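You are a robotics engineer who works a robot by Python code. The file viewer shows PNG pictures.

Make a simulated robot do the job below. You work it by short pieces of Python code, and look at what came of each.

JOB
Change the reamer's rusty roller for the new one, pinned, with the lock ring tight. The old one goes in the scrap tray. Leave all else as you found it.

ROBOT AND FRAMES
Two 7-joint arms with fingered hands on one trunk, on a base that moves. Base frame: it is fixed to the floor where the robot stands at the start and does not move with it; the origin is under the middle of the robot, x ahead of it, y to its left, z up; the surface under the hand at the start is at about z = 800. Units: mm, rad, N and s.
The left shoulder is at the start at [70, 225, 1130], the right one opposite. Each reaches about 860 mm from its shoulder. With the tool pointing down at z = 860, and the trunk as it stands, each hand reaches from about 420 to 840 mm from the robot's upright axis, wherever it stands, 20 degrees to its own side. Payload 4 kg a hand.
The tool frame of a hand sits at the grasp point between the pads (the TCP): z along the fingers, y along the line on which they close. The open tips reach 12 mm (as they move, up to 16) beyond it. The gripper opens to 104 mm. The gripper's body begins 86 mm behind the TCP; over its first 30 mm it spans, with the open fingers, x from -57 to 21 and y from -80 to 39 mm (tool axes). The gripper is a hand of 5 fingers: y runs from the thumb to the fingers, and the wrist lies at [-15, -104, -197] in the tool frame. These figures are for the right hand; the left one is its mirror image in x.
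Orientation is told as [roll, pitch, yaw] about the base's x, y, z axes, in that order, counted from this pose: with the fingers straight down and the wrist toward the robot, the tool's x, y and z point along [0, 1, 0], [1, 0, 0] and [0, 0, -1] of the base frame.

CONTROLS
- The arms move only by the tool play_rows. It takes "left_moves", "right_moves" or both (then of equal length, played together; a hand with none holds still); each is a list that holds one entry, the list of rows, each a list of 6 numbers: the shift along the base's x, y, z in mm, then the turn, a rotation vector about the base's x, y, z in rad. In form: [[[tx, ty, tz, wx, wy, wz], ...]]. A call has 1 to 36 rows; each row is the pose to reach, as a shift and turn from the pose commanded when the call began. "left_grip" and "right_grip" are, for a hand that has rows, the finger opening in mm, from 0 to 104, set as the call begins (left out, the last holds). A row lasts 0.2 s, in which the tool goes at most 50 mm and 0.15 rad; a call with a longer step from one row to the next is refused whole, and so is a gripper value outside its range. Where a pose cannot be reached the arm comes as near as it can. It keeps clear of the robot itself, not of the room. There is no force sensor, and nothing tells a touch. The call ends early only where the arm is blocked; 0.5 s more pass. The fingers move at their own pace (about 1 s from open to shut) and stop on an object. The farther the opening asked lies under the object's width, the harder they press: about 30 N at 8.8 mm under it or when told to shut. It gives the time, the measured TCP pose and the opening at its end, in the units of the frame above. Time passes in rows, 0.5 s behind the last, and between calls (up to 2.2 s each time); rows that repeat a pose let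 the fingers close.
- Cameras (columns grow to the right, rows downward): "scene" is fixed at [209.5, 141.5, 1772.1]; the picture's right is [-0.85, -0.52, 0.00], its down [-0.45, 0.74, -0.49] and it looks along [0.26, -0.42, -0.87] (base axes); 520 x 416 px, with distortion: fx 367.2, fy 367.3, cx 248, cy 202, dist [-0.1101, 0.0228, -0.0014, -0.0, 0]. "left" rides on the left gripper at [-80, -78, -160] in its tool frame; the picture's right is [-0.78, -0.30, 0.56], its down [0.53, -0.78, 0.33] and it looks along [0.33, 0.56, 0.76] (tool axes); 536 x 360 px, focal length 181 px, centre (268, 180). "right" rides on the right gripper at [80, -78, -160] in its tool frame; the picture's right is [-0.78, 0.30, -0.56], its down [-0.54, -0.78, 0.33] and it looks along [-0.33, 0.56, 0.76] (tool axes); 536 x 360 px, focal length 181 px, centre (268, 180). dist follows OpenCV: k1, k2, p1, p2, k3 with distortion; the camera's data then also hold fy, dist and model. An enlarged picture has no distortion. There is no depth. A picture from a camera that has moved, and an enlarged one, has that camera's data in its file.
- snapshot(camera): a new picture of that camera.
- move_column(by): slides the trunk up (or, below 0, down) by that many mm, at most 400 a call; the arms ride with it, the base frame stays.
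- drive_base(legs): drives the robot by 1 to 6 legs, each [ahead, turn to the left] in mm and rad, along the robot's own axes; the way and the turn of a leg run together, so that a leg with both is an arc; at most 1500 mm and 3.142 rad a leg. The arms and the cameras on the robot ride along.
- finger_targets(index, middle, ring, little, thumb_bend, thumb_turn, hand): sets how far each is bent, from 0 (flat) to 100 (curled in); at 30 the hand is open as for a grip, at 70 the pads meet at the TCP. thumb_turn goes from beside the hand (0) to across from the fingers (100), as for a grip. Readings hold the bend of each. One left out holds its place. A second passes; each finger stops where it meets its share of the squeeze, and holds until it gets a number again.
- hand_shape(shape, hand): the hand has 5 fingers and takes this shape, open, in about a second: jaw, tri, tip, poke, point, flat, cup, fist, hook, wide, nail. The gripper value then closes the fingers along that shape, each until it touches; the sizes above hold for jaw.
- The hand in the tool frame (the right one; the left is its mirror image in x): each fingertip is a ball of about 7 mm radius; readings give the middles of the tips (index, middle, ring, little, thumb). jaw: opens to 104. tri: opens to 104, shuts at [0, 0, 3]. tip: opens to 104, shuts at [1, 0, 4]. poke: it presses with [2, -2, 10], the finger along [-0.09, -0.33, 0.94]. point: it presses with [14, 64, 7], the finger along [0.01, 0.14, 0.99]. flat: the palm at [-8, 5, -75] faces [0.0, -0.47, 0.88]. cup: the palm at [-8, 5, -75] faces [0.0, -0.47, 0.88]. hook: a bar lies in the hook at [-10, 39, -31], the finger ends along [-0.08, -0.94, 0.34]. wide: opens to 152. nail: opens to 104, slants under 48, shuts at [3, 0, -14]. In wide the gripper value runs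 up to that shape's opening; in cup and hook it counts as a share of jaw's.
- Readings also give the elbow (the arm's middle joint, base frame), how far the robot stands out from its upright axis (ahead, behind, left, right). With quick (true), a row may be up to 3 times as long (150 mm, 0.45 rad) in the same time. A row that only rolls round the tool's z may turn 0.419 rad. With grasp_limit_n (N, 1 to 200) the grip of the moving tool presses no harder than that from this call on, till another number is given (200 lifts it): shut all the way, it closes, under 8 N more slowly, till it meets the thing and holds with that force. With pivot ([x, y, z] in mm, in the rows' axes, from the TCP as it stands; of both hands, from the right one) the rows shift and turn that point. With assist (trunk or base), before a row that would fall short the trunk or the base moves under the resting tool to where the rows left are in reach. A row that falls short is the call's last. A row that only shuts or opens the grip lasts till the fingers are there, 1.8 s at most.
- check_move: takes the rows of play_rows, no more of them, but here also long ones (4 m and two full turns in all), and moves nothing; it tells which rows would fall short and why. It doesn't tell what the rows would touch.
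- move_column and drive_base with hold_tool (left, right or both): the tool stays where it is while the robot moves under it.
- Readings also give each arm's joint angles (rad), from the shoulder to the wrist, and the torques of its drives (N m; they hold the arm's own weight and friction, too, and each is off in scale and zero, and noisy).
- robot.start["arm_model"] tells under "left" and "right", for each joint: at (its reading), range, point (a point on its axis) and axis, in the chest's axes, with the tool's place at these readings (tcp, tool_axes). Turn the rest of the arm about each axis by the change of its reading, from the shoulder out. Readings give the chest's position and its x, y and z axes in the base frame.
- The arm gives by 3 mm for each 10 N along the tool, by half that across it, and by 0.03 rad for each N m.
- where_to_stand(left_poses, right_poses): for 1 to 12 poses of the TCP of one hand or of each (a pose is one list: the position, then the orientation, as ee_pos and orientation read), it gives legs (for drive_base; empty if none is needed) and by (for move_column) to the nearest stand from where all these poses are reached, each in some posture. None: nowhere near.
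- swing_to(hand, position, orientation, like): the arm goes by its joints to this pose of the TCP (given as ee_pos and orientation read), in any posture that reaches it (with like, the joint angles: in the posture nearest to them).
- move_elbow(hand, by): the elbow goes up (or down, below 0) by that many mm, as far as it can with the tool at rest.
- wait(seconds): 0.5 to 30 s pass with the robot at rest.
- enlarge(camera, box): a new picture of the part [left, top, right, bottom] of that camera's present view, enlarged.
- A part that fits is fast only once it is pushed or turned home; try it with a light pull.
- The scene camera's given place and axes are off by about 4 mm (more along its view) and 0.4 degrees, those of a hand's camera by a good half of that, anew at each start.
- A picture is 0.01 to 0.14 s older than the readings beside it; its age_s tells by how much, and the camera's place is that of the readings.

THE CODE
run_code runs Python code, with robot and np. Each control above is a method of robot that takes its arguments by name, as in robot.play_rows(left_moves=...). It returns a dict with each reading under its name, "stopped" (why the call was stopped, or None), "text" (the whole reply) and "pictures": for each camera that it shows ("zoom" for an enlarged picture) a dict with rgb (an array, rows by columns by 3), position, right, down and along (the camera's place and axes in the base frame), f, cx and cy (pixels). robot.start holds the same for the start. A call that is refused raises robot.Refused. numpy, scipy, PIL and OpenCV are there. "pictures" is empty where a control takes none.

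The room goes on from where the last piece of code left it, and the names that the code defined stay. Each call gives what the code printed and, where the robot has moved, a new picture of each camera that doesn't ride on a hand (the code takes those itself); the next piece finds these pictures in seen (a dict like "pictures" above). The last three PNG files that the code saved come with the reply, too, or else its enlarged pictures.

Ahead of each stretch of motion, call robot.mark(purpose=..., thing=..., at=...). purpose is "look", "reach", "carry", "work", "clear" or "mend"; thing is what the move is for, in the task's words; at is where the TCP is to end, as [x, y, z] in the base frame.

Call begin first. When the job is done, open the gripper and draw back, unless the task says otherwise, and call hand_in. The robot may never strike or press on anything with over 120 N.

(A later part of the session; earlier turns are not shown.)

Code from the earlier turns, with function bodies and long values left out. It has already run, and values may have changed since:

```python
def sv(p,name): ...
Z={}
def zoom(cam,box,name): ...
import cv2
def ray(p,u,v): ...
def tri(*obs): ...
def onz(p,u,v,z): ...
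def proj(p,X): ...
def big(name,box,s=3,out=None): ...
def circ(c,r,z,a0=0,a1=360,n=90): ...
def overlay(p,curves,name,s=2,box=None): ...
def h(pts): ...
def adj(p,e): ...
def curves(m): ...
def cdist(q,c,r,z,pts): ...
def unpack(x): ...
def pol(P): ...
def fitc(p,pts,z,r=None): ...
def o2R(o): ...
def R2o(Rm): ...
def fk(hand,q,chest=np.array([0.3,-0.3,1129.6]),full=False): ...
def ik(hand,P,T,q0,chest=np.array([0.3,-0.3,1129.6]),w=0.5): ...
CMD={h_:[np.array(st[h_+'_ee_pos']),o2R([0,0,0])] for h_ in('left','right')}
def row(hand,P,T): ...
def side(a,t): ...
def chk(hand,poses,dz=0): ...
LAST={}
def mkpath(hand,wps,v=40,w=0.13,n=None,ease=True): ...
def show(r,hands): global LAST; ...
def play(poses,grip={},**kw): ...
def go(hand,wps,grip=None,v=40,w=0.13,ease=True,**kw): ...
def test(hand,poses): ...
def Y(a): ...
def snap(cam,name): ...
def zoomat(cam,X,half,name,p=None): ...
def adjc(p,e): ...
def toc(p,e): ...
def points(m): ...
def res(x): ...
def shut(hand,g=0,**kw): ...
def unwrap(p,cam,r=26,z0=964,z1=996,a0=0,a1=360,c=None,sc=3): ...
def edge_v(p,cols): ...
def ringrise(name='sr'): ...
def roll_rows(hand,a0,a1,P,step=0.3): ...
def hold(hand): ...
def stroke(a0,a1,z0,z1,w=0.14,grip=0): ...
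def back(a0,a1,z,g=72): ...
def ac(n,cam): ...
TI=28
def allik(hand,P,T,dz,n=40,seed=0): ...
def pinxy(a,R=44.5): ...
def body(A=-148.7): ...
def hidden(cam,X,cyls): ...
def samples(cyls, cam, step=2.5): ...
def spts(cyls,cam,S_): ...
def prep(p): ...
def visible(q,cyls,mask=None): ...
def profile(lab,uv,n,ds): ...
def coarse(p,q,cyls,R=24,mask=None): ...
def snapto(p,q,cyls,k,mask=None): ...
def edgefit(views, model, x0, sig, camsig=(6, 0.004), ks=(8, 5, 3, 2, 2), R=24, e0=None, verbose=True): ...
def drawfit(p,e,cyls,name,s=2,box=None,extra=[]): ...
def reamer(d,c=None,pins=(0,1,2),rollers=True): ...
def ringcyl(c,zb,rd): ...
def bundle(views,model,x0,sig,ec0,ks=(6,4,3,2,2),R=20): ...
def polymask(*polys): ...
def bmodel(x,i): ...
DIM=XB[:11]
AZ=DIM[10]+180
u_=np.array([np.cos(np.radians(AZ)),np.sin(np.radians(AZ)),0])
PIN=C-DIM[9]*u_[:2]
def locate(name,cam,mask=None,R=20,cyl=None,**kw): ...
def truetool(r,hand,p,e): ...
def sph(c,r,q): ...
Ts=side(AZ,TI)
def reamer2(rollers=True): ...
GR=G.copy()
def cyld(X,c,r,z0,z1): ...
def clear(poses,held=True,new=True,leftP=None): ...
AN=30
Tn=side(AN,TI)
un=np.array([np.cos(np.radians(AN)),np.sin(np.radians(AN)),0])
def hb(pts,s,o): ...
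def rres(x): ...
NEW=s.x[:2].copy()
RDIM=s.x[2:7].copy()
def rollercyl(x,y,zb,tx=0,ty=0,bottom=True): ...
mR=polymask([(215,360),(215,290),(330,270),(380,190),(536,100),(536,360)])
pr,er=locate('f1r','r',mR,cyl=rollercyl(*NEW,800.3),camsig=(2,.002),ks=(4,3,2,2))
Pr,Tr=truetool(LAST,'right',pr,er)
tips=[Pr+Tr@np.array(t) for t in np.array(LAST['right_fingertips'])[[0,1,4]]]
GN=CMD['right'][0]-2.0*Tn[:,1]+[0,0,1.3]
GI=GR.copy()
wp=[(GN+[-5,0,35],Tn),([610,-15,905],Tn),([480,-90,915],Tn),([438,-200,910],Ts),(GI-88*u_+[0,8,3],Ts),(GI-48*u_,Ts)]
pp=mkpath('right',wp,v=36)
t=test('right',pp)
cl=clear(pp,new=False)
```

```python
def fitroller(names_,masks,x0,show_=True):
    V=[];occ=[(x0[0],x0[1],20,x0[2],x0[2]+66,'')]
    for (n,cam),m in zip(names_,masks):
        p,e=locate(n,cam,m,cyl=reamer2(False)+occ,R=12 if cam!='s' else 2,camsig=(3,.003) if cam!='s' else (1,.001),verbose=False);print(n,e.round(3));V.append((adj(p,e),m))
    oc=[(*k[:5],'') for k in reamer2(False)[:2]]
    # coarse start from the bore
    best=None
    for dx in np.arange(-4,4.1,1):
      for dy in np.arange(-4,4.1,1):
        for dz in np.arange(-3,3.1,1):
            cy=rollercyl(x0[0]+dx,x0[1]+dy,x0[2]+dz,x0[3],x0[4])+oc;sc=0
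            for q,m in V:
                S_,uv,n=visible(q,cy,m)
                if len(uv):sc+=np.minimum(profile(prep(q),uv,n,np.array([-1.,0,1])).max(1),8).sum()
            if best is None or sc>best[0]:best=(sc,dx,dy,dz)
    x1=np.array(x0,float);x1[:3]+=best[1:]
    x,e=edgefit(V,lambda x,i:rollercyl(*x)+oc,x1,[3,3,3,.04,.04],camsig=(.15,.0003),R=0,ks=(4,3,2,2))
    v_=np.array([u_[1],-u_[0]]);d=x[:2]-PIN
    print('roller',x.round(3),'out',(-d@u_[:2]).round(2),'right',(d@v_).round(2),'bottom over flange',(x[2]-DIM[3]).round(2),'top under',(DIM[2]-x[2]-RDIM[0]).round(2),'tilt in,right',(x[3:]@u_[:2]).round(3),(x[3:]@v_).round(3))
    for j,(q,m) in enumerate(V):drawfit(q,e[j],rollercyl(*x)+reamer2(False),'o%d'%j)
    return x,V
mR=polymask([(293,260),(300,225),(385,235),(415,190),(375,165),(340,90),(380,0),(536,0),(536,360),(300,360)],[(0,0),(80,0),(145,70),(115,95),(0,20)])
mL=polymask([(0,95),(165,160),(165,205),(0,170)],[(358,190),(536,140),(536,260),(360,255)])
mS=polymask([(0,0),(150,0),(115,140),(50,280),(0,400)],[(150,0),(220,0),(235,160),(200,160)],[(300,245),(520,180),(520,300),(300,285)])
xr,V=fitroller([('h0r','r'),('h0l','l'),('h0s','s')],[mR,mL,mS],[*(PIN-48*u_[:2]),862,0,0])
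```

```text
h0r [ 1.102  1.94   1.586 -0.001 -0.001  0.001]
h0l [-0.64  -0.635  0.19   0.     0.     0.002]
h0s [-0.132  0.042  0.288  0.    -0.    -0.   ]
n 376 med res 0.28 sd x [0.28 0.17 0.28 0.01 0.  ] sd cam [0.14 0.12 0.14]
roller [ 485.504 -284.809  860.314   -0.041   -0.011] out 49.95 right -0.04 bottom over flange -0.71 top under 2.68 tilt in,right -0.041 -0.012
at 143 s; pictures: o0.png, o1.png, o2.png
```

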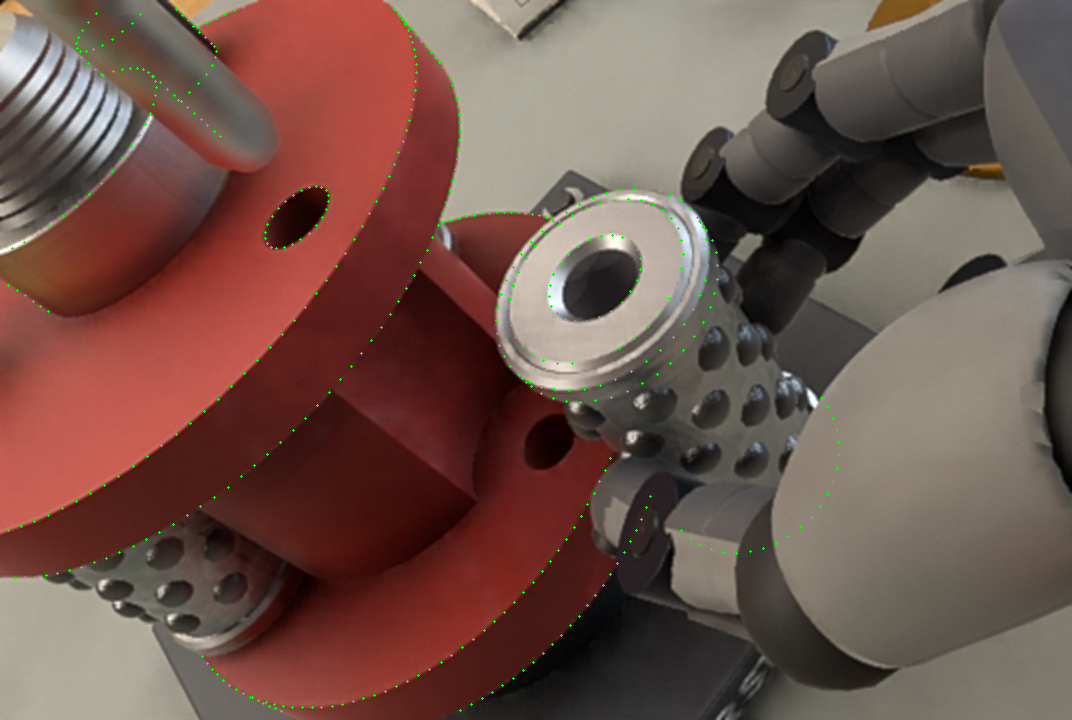

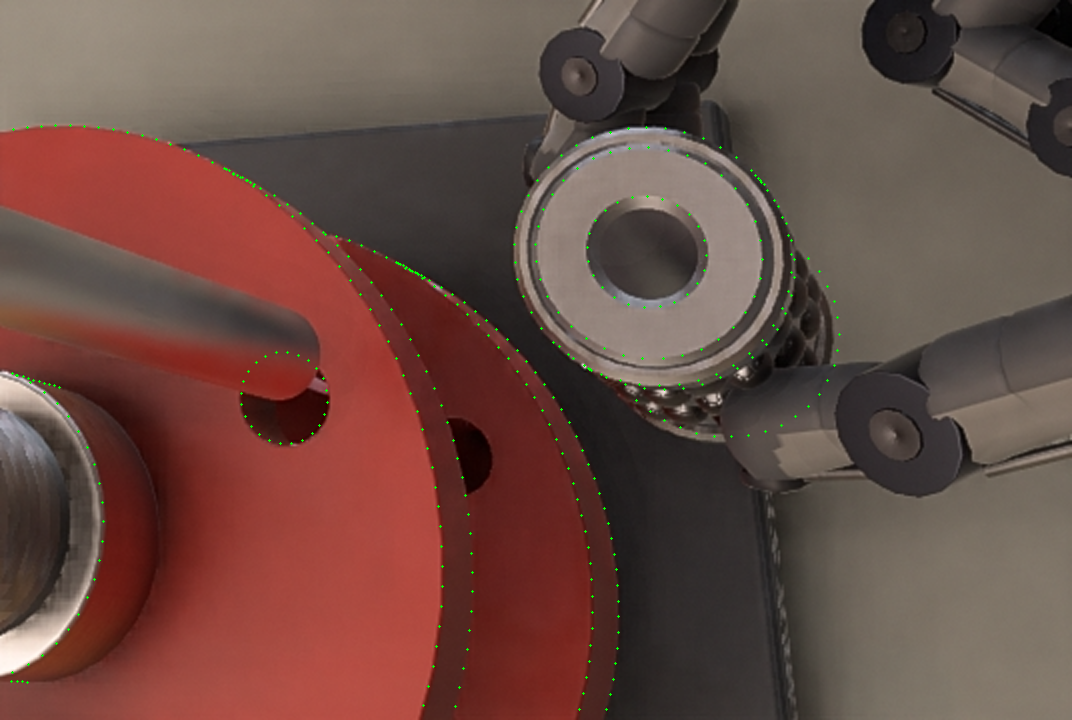

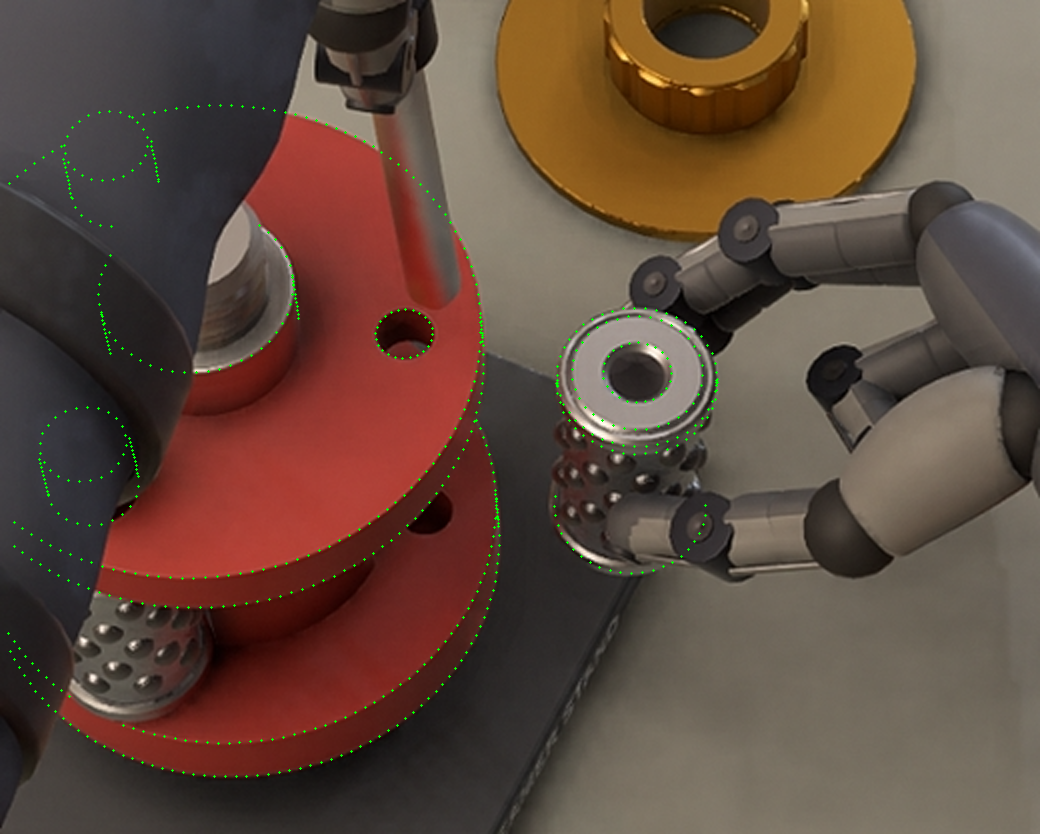

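```python
Ti=side(AZ,TI+2.8)
P1=CMD['right'][0]+13*u_+[0,0,1.7]
play({'right':[(CMD['right'][0]+6*u_+[0,0,1.2],side(AZ,TI+1.6)),(P1,Ti)]})
zoomat('right',np.r_[PIN,897]-20*u_,85,'h1r');zoomat('left',np.r_[PIN,895]-20*u_,48,'h1l');zoomat('scene',np.r_[PIN,895]-15*u_,43,'h1s')
mR=polymask([(280,260),(285,215),(375,225),(405,185),(365,160),(330,85),(370,0),(536,0),(536,360),(290,360)],[(0,0),(100,0),(170,80),(130,110),(0,20)])
mL=polymask([(0,95),(185,160),(185,210),(0,170)],[(335,195),(536,140),(536,270),(335,265)])
mS=polymask([(0,0),(150,0),(115,140),(50,280),(0,400)],[(150,0),(220,0),(235,160),(200,160)],[(270,245),(520,180),(520,300),(270,285)])
xr,V=fitroller([('h1r','r'),('h1l','l'),('h1s','s')],[mR,mL,mS],[*(PIN-37*u_[:2]),862,0,0])
```

```text
t 143.5 stopped: None
right [ 493.5 -278.5  895.5] [1.034, -0.003, -1.017] err [-0.7  0.5 -1. ] [-0.002 -0.002  0.004] gap 26.3 
  q [-0.213, 0.826, -0.433, 2.086, -0.499, -0.853, 2.553] tau [5.53, 7.39, 5.65, 7.13, -1.38, 0.46, 0.05] elbow [38.8, -462.0, 1031.7] 
  tips [[9.3, 19.3, 4.1], [-9.6, 20.4, 4.1], [-24.7, -3.6, -65.8], [-37.1, -5.2, -70.1], [-0.1, -23.5, 3.1]]
h1r 3.13 times; it has an f, cx and cy of its own (360, 536, 3)
h1l 5.54 times; it has an f, cx and cy of its own (360, 536, 3)
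h1s 6.02 times; it has an f, cx and cy of its own (417, 520, 3)
h1r [ 1.003  0.379  2.524 -0.    -0.001 -0.001]
h1l [-0.763 -0.374  0.357 -0.    -0.     0.002]
h1s [-0.078  0.134  0.246 -0.    -0.     0.   ]
n 380 med res 0.29 sd x [0.24 0.19 0.3  0.   0.  ] sd cam [0.14 0.12 0.14]
roller [ 497.485 -276.258  861.717   -0.01     0.005] out 35.27 right -1.07 bottom over flange 0.69 top under 1.27 tilt in,right -0.006 -0.01
at 143 s; pictures: scene, o0.png, o1.png, o2.png
```

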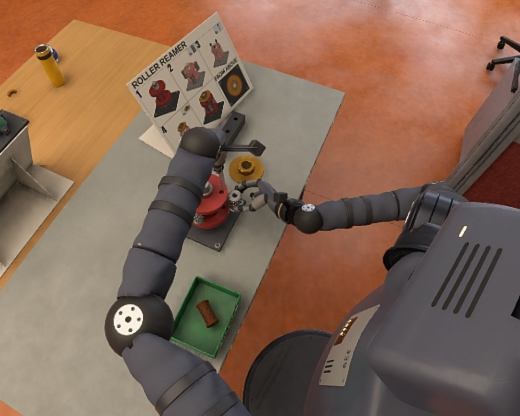

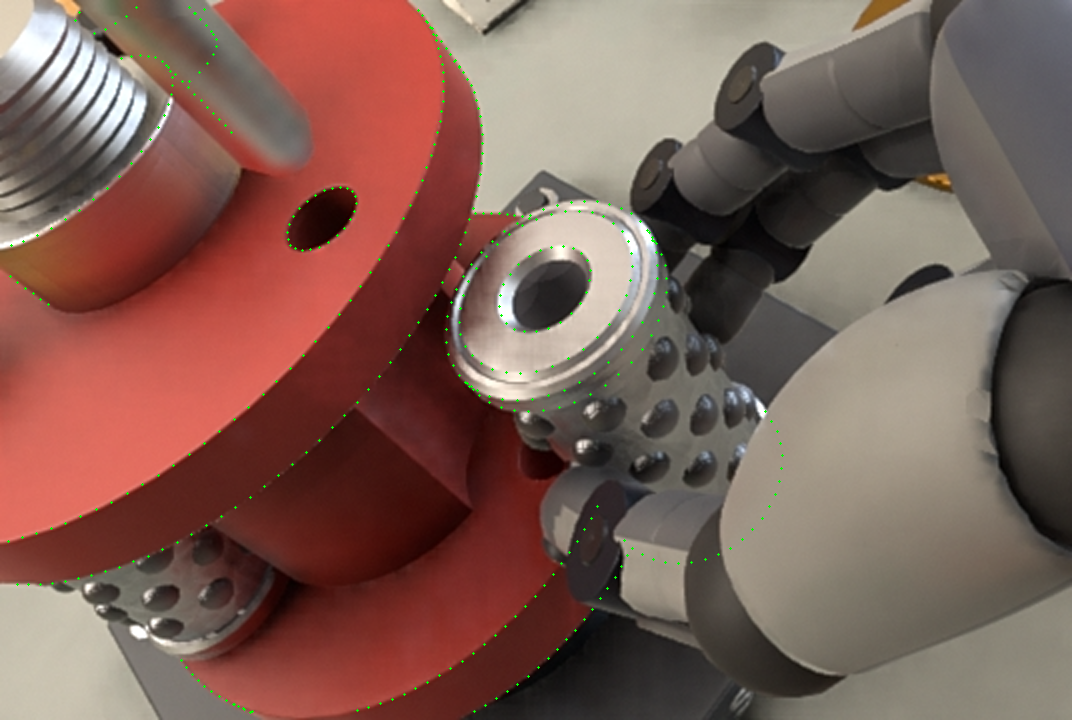

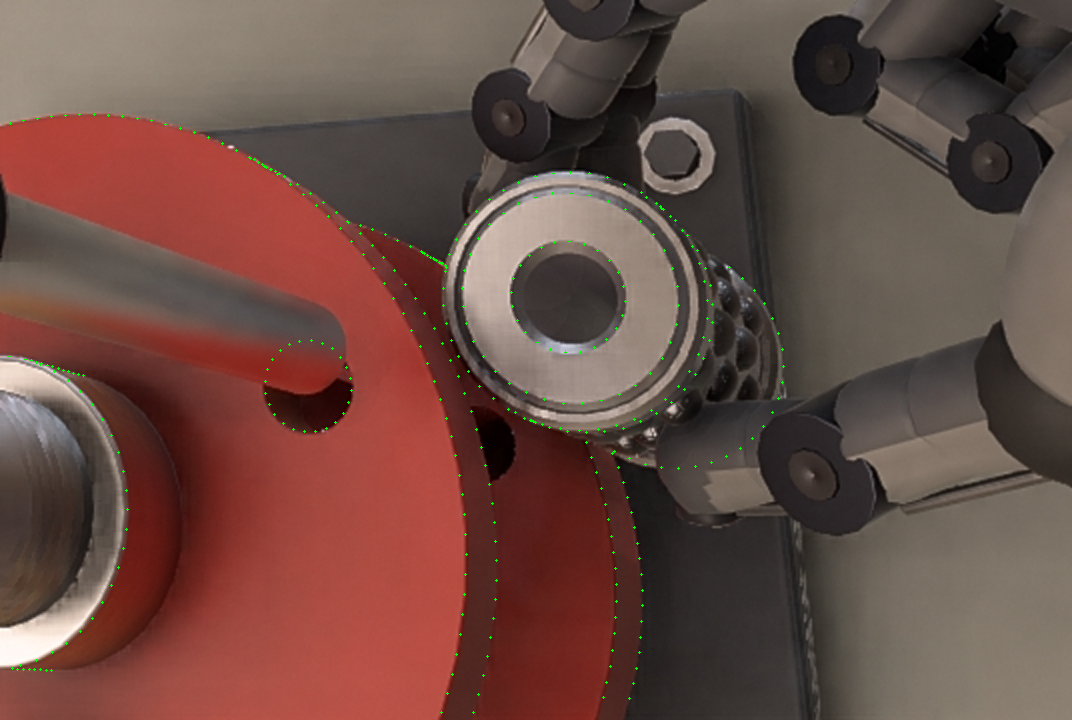

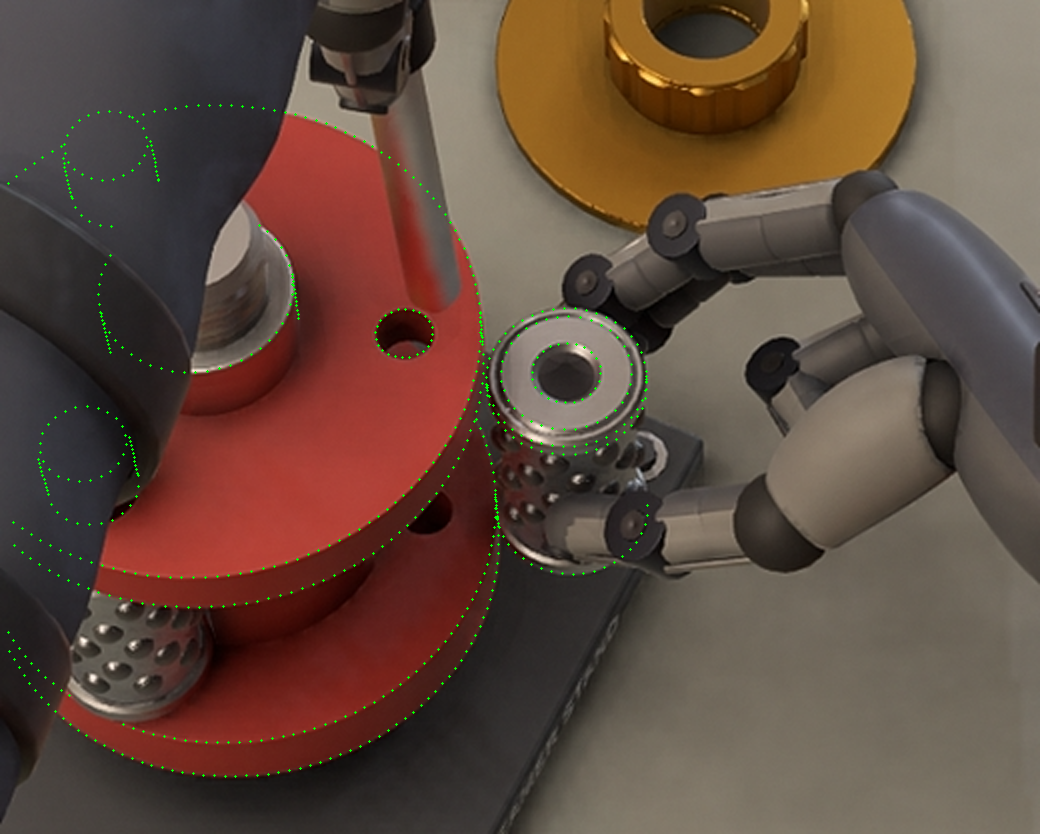

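```python
vr=np.array([u_[1],-u_[0],0])
P2=P1+1.0*vr+[0,0,0.3]
play({'right':[(P2+d*u_,Ti) for d in(3,8,13,16)]})
zoomat('right',np.r_[PIN,897]-10*u_,85,'h2r');zoomat('left',np.r_[PIN,895]-10*u_,48,'h2l');zoomat('scene',np.r_[PIN,895]-15*u_,43,'h2s')
mR=polymask([(255,260),(262,215),(355,225),(385,185),(345,160),(315,85),(350,0),(536,0),(536,360),(265,360)],[(0,0),(130,0),(185,80),(140,115),(0,20)])
mL=polymask([(0,80),(215,160),(215,210),(0,170)],[(305,200),(536,140),(536,280),(305,275)])
mS=polymask([(0,0),(150,0),(115,140),(50,280),(0,400)],[(150,0),(220,0),(235,160),(200,160)],[(238,245),(520,180),(520,300),(238,285)])
xr,V=fitroller([('h2r','r'),('h2l','l'),('h2s','s')],[mR,mL,mS],[*(PIN-19.5*u_[:2]),862,0,0])
```

```text
t 144.7 stopped: None
right [ 509.3 -272.2  896.1] [1.034, -0.003, -1.017] err [ 0.9 -0.7 -0.7] [-0.002 -0.002  0.004] gap 26.3 
  q [-0.152, 0.792, -0.457, 2.054, -0.475, -0.86, 2.513] tau [6.5, 6.56, 5.71, 7.11, -1.39, 0.49, 0.04] elbow [51.6, -453.2, 1023.5] 
  tips [[9.3, 19.3, 4.1], [-9.6, 20.4, 4.1], [-24.7, -3.6, -65.8], [-37.1, -5.2, -70.1], [-0.1, -23.5, 3.1]]
h2r 3.15 times; it has an f, cx and cy of its own (360, 536, 3)
h2l 5.54 times; it has an f, cx and cy of its own (360, 536, 3)
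h2s 6.02 times; it has an f, cx and cy of its own (417, 520, 3)
h2r [ 1.285  0.911  1.326 -0.    -0.001 -0.001]
h2l [-1.119 -0.97  -0.8   -0.001  0.001 -0.   ]
h2s [-0.092  0.065  0.181  0.    -0.     0.   ]
n 246 med res 0.24 sd x [0.27 0.2  0.38 0.   0.  ] sd cam [0.14 0.12 0.15]
roller [ 512.499 -269.279  862.055   -0.015    0.005] out 18.82 right 0.83 bottom over flange 1.03 top under 0.94 tilt in,right -0.01 -0.012
at 145 s; pictures: scene, o0.png, o1.png, o2.png
```

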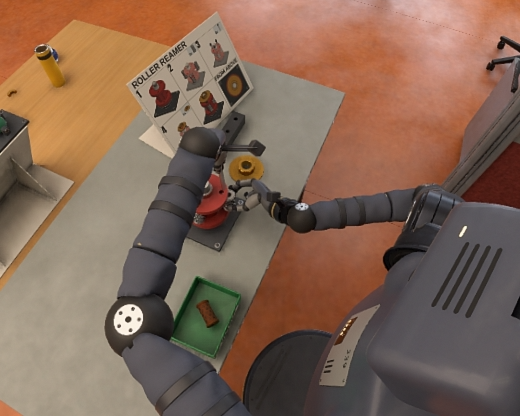

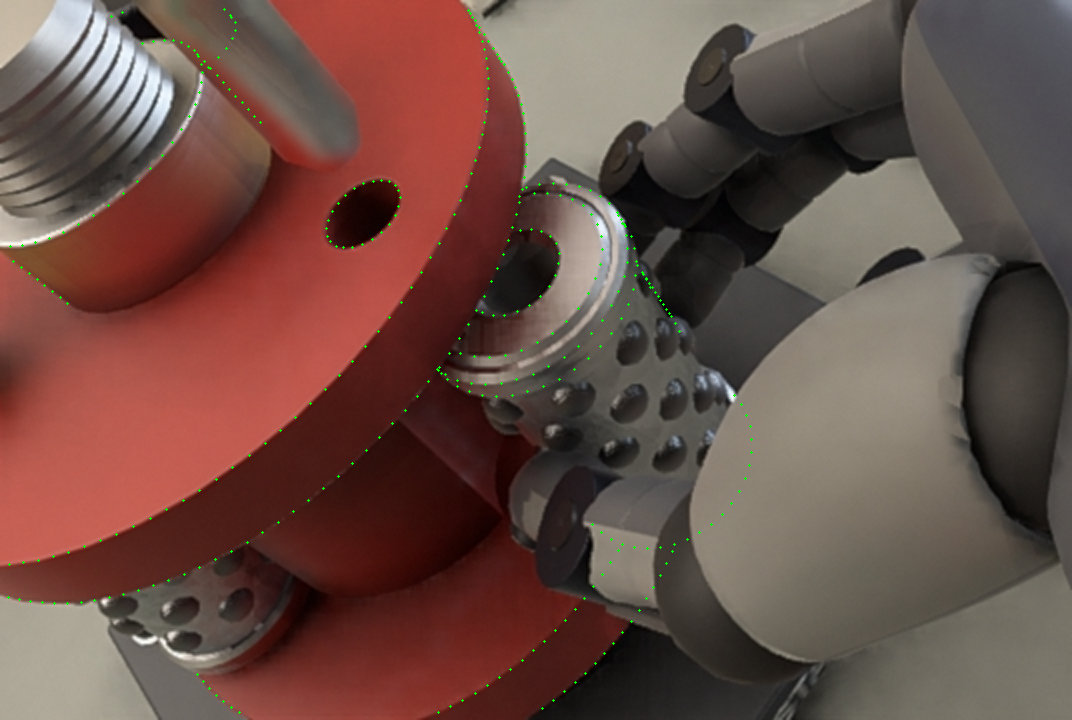

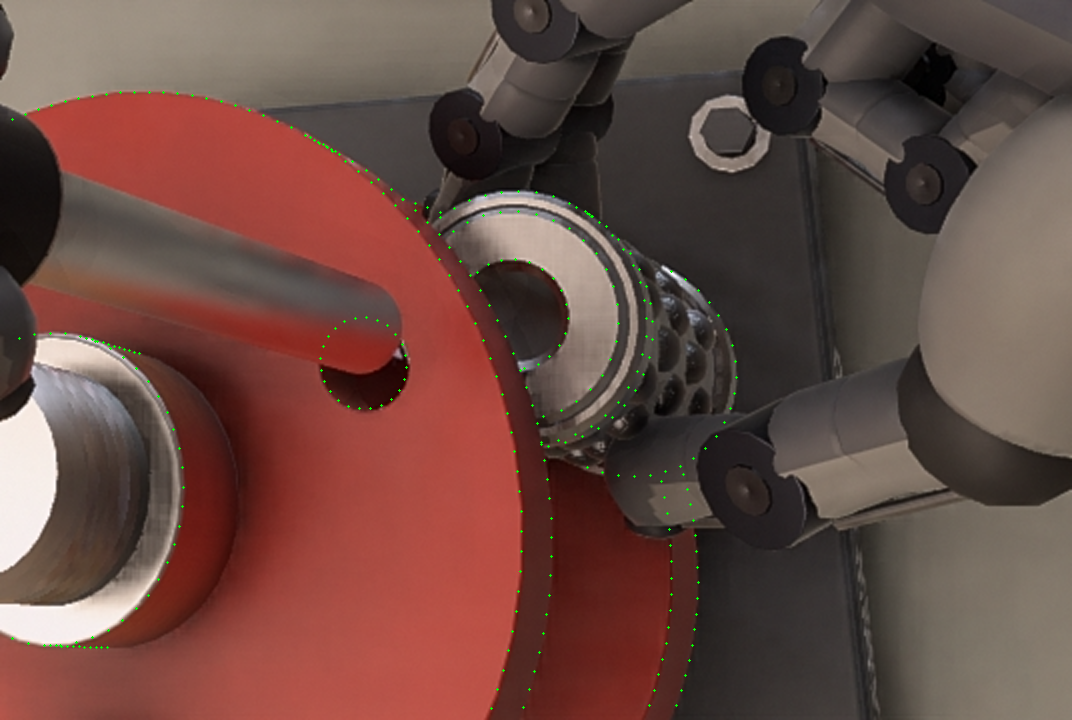

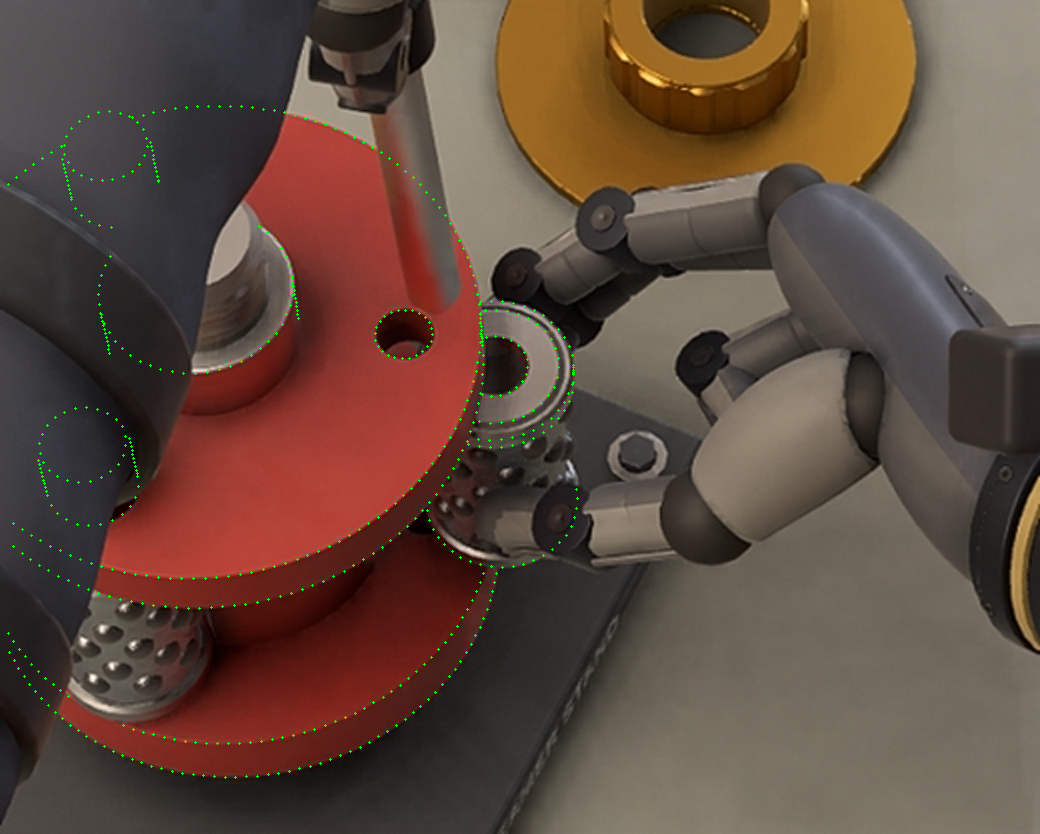

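```python
P3=CMD['right'][0]
play({'right':[(P3+d*u_-l*vr+[0,0,z],Ti) for d,l,z in((4,.2,0),(10,.5,0),(15,.7,0),(18,.7,-.4),(19.1,.7,-1.1))]})
zoomat('right',np.r_[PIN,897],85,'h3r');zoomat('left',np.r_[PIN,895],48,'h3l');zoomat('scene',np.r_[PIN,895]-15*u_,43,'h3s')
mR=polymask([(240,260),(245,215),(335,225),(370,185),(330,160),(300,85),(340,0),(536,0),(536,360),(255,360)],[(0,0),(160,0),(200,80),(150,115),(0,20)])
mL=polymask([(0,70),(240,150),(240,210),(0,170)],[(285,205),(536,140),(536,290),(285,285)])
mS=polymask([(0,0),(150,0),(115,140),(50,280),(0,400)],[(150,0),(220,0),(235,160),(200,160)],[(200,245),(520,180),(520,300),(200,285)])
xr,V=fitroller([('h3r','r'),('h3l','l'),('h3s','s')],[mR,mL,mS],[*(PIN),861,0,0])
```

```text
t 146.6 stopped: None
right [ 523.7 -260.4  895.6] [1.034, -0.003, -1.017] err [-0.6  0.5 -0.1] [-0.002 -0.002  0.004] gap 26.5 
  q [-0.093, 0.749, -0.483, 2.026, -0.457, -0.878, 2.47] tau [7.81, 5.66, 5.18, 7.32, -1.25, 0.46, -0.02] elbow [63.7, -440.8, 1014.6] 
  tips [[9.3, 19.3, 4.1], [-9.6, 20.4, 4.1], [-24.7, -3.6, -65.8], [-37.1, -5.2, -70.1], [0.5, -22.7, 3.1]]
h3r 3.15 times; it has an f, cx and cy of its own (360, 536, 3)
h3l 5.58 times; it has an f, cx and cy of its own (360, 536, 3)
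h3s 6.02 times; it has an f, cx and cy of its own (417, 520, 3)
h3r [ 2.127  0.019  1.386 -0.001  0.    -0.   ]
h3l [-1.188 -1.059 -0.663 -0.001  0.    -0.   ]
h3s [-0.034  0.045  0.138  0.    -0.     0.   ]
n 80 med res 0.36 sd x [0.59 0.63 0.65 0.02 0.02] sd cam [0.15 0.14 0.15]
roller [ 524.353 -256.529  858.243   -0.003   -0.   ] out 2.05 right -3.85 bottom over flange -2.79 top under 4.75 tilt in,right -0.002 -0.001
at 147 s; pictures: scene, o0.png, o1.png, o2.png
```

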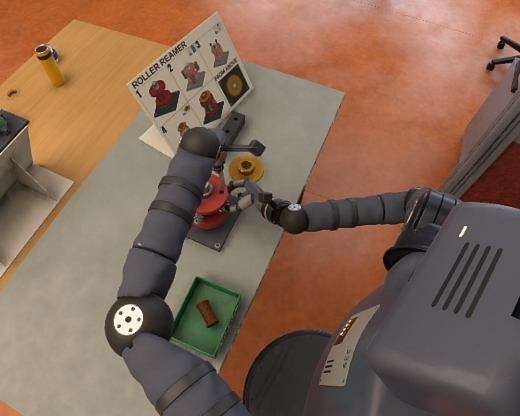

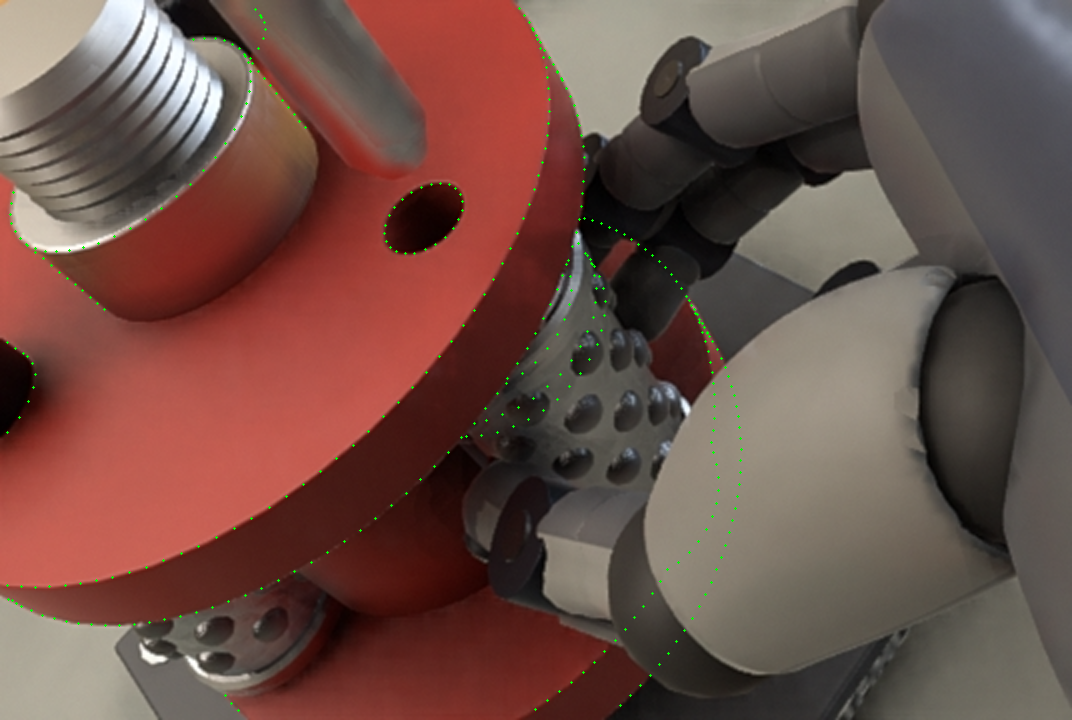

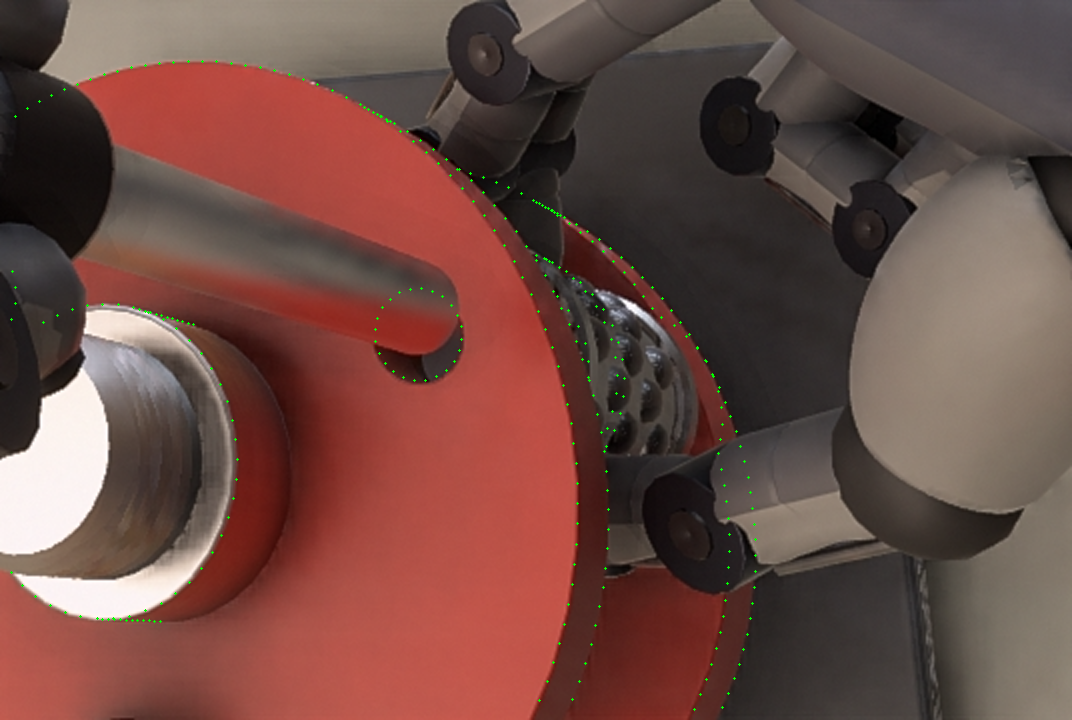

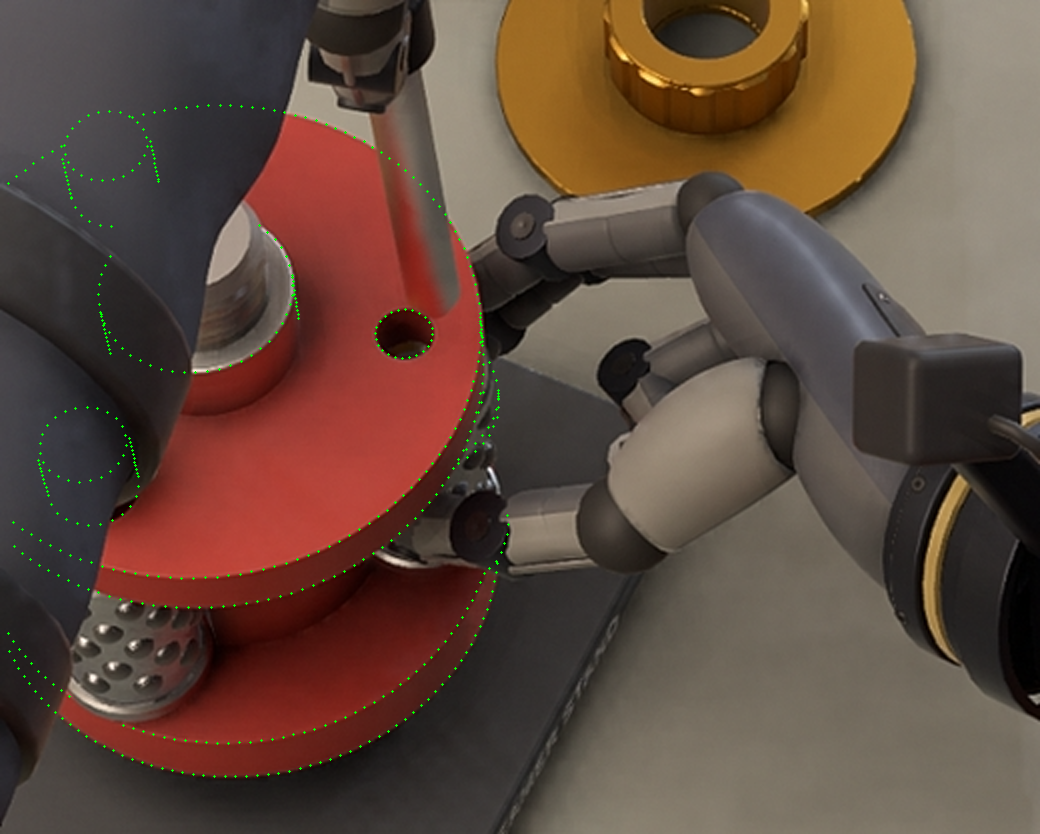

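```python
mR2=polymask([(255,260),(262,215),(355,225),(385,185),(345,160),(315,85),(350,0),(536,0),(536,360),(265,360)],[(0,0),(130,0),(185,80),(140,115),(0,20)])
p2,e2=locate('h2r','r',mR2,cyl=reamer2(False)+[(512.5,-269.3,20,862,928,'')],verbose=False);q2=adj(p2,e2);q3=V[0][0]
B=lambda q:np.c_[q['right'],q['down'],q['along']]
Xc=B(q2).T@(np.array([512.499,-269.279,862.055+32])-q2['position']);X3=q3['position']+B(q3)@Xc;d=X3[:2]-PIN
print('roller centre',X3.round(2),'out',-d@u_[:2],'right',d@vr[:2],'bottom',X3[2]-32-DIM[3])
a=np.asarray(Z['h2r']['rgb']).astype('uint8');b=np.asarray(Z['h3r']['rgb']).astype('uint8')
o2=np.array([Z['h2r']['cx'],Z['h2r']['cy']]);o3=np.array([Z['h3r']['cx'],Z['h3r']['cy']])
tpl=b[165:240,275:335];m=cv2.matchTemplate(a,tpl,cv2.TM_CCOEFF_NORMED);_,sc,_,loc=cv2.minMaxLoc(m);print('stud pattern shift px',np.array([275,165])-o3-(np.array(loc)-o2),sc,Z['h2r']['f'],Z['h3r']['f'])
overlay(V[1][0],[circ(PIN,17.8,862.8),circ(PIN,17.8,866.4),circ(PIN,17.9,923.7)],'o1',3,[200,80,420,300])
zoomat('left',[*PIN,1000],62,'k0l');zoomat('right',[*PIN,1000],130,'k0r');zoomat('scene',[*PIN,1000],43,'k0s')
big('k0l',(0,0,536,360),2);big('k0r',(0,0,536,360),2);overlay(V[1][0],[circ(PIN,17.8,862.8),circ(PIN,17.8,866.4),circ(PIN,17.9,923.7)],'o1',3,[200,80,420,300])
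```

```text
roller centre [ 526.87 -257.81  894.41] out 0.5719374739668727 right -1.4344572798326354 bottom 1.3802067331743046
stud pattern shift px [-0.9 -0.3] 0.9168395400047302 569.9 569.9
k0l 4.29 times; it has an f, cx and cy of its own (360, 536, 3)
k0r 2.06 times; it has an f, cx and cy of its own (360, 536, 3)
k0s 6.01 times; it has an f, cx and cy of its own (417, 520, 3)
at 147 s; pictures: k0l_big.png, k0r_big.png, o1.png
```

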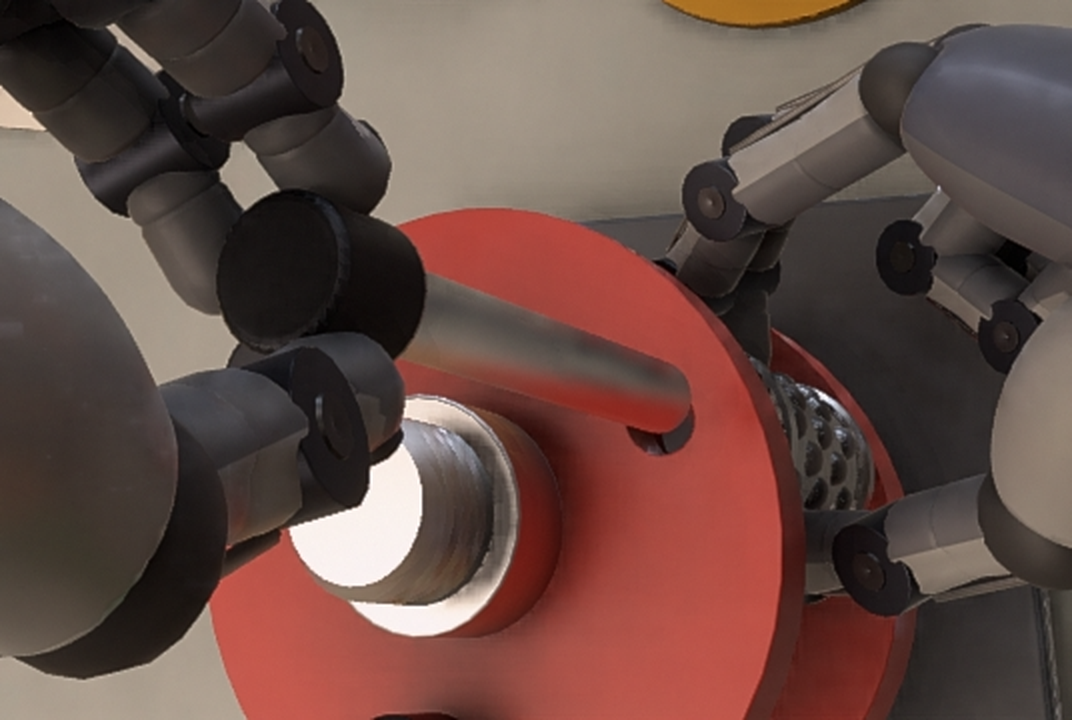

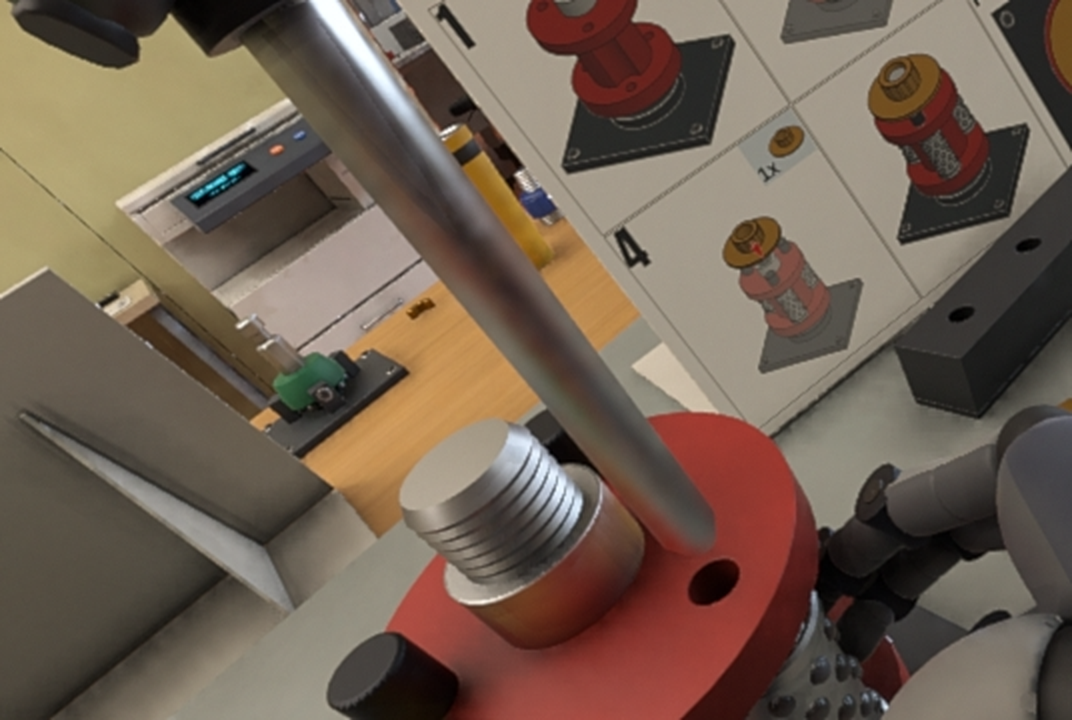

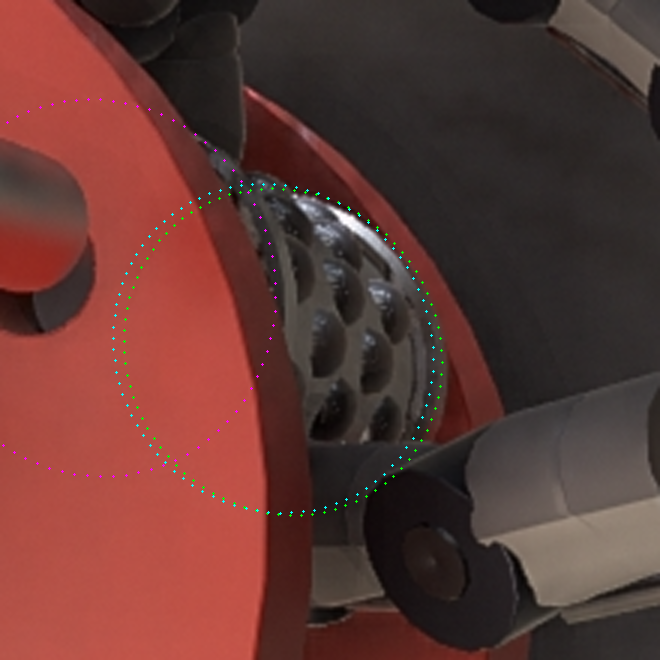

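```python
def pincyl(x,y,zh,tx,ty,L=96,rs=5.7):
    # x,y,zh: underside of the head; tilt = shift per mm of height
    def part(rr,z0,z1,fl):
        m=(z0+z1)/2;return (x+tx*m,y+ty*m,rr,zh+z0,zh+z1,fl,tx,ty)
    return [part(9.9,0.3,17,'bs'),part(9.2,17,18,'t'),part(rs,-L+8,0,'s')]
def linefit(views,pts):
    # pts: per view, two silhouette lines of the shaft, each two pixels
    N=[];D=[]
    for q,(l1,l2) in zip(views,pts):
        ns=[]
        for l in(l1,l2):
            a=ray(q,*l[0])[1];b=ray(q,*l[1])[1];n=np.cross(a,b);ns.append(n/np.linalg.norm(n))
        n=ns[0]+ns[1];n/=np.linalg.norm(n);N.append(n);D.append(n@q['position'])
    N=np.array(N);D=np.array(D)
    at=lambda z:np.linalg.lstsq(N[:,:2],D-N[:,2]*z,rcond=None)[0]
    return at
# same camera poses as the h3 pictures (robot at rest)
def same(name,q):
    p=dict(Z[name]);p.update({k:q[k] for k in('position','right','down','along')});return p
kr,kl,ks=same('k0r',V[0][0]),same('k0l',V[1][0]),same('k0s',V[2][0])
at=linefit([kr,kl],[(h([(246,48),(640,520)]),h([(343,0),(705,498)])),(h([(402,358),(640,430)]),h([(428,272),(670,362)]))])
print([ (z,(at(z)-PIN).round(1)) for z in(955,1000,1050)], tri((kr,*h([(697,540)])[0]),(kl,*h([(668,402)])[0])))
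t0=(at(1050)-at(955))/95
xp,e=edgefit([(kr,None),(kl,polymask([(110,180),(160,160),(205,185),(205,250),(110,260)])),(ks,None)],lambda x,i:pincyl(*x[:5],96,x[5]),[*at(1050),1050,*t0,5.7],[2,2,3,.03,.03,.3],camsig=(.15,.0003),R=0,ks=(6,4,3,2));print(xp.round(3))
for j,q in enumerate((kr,kl,ks)):drawfit(q,e[j],pincyl(*xp[:5],96,xp[5]),'o%d'%j)
```

```text
[(955, array([-6.6, -1.9])), (1000, array([-3.5, -2. ])), (1050, array([ 0. , -2.2]))] (array([ 519.9, -260.2,  959. ]), [0.2, 0.2])
n 278 med res 0.07 sd x [0.22 0.13 0.22 0.   0.   0.04] sd cam [0.15 0.11 0.15]
[ 526.129 -260.462 1051.637    0.061   -0.       6.004]
at 147 s; pictures: o0.png, o1.png, o2.png
```

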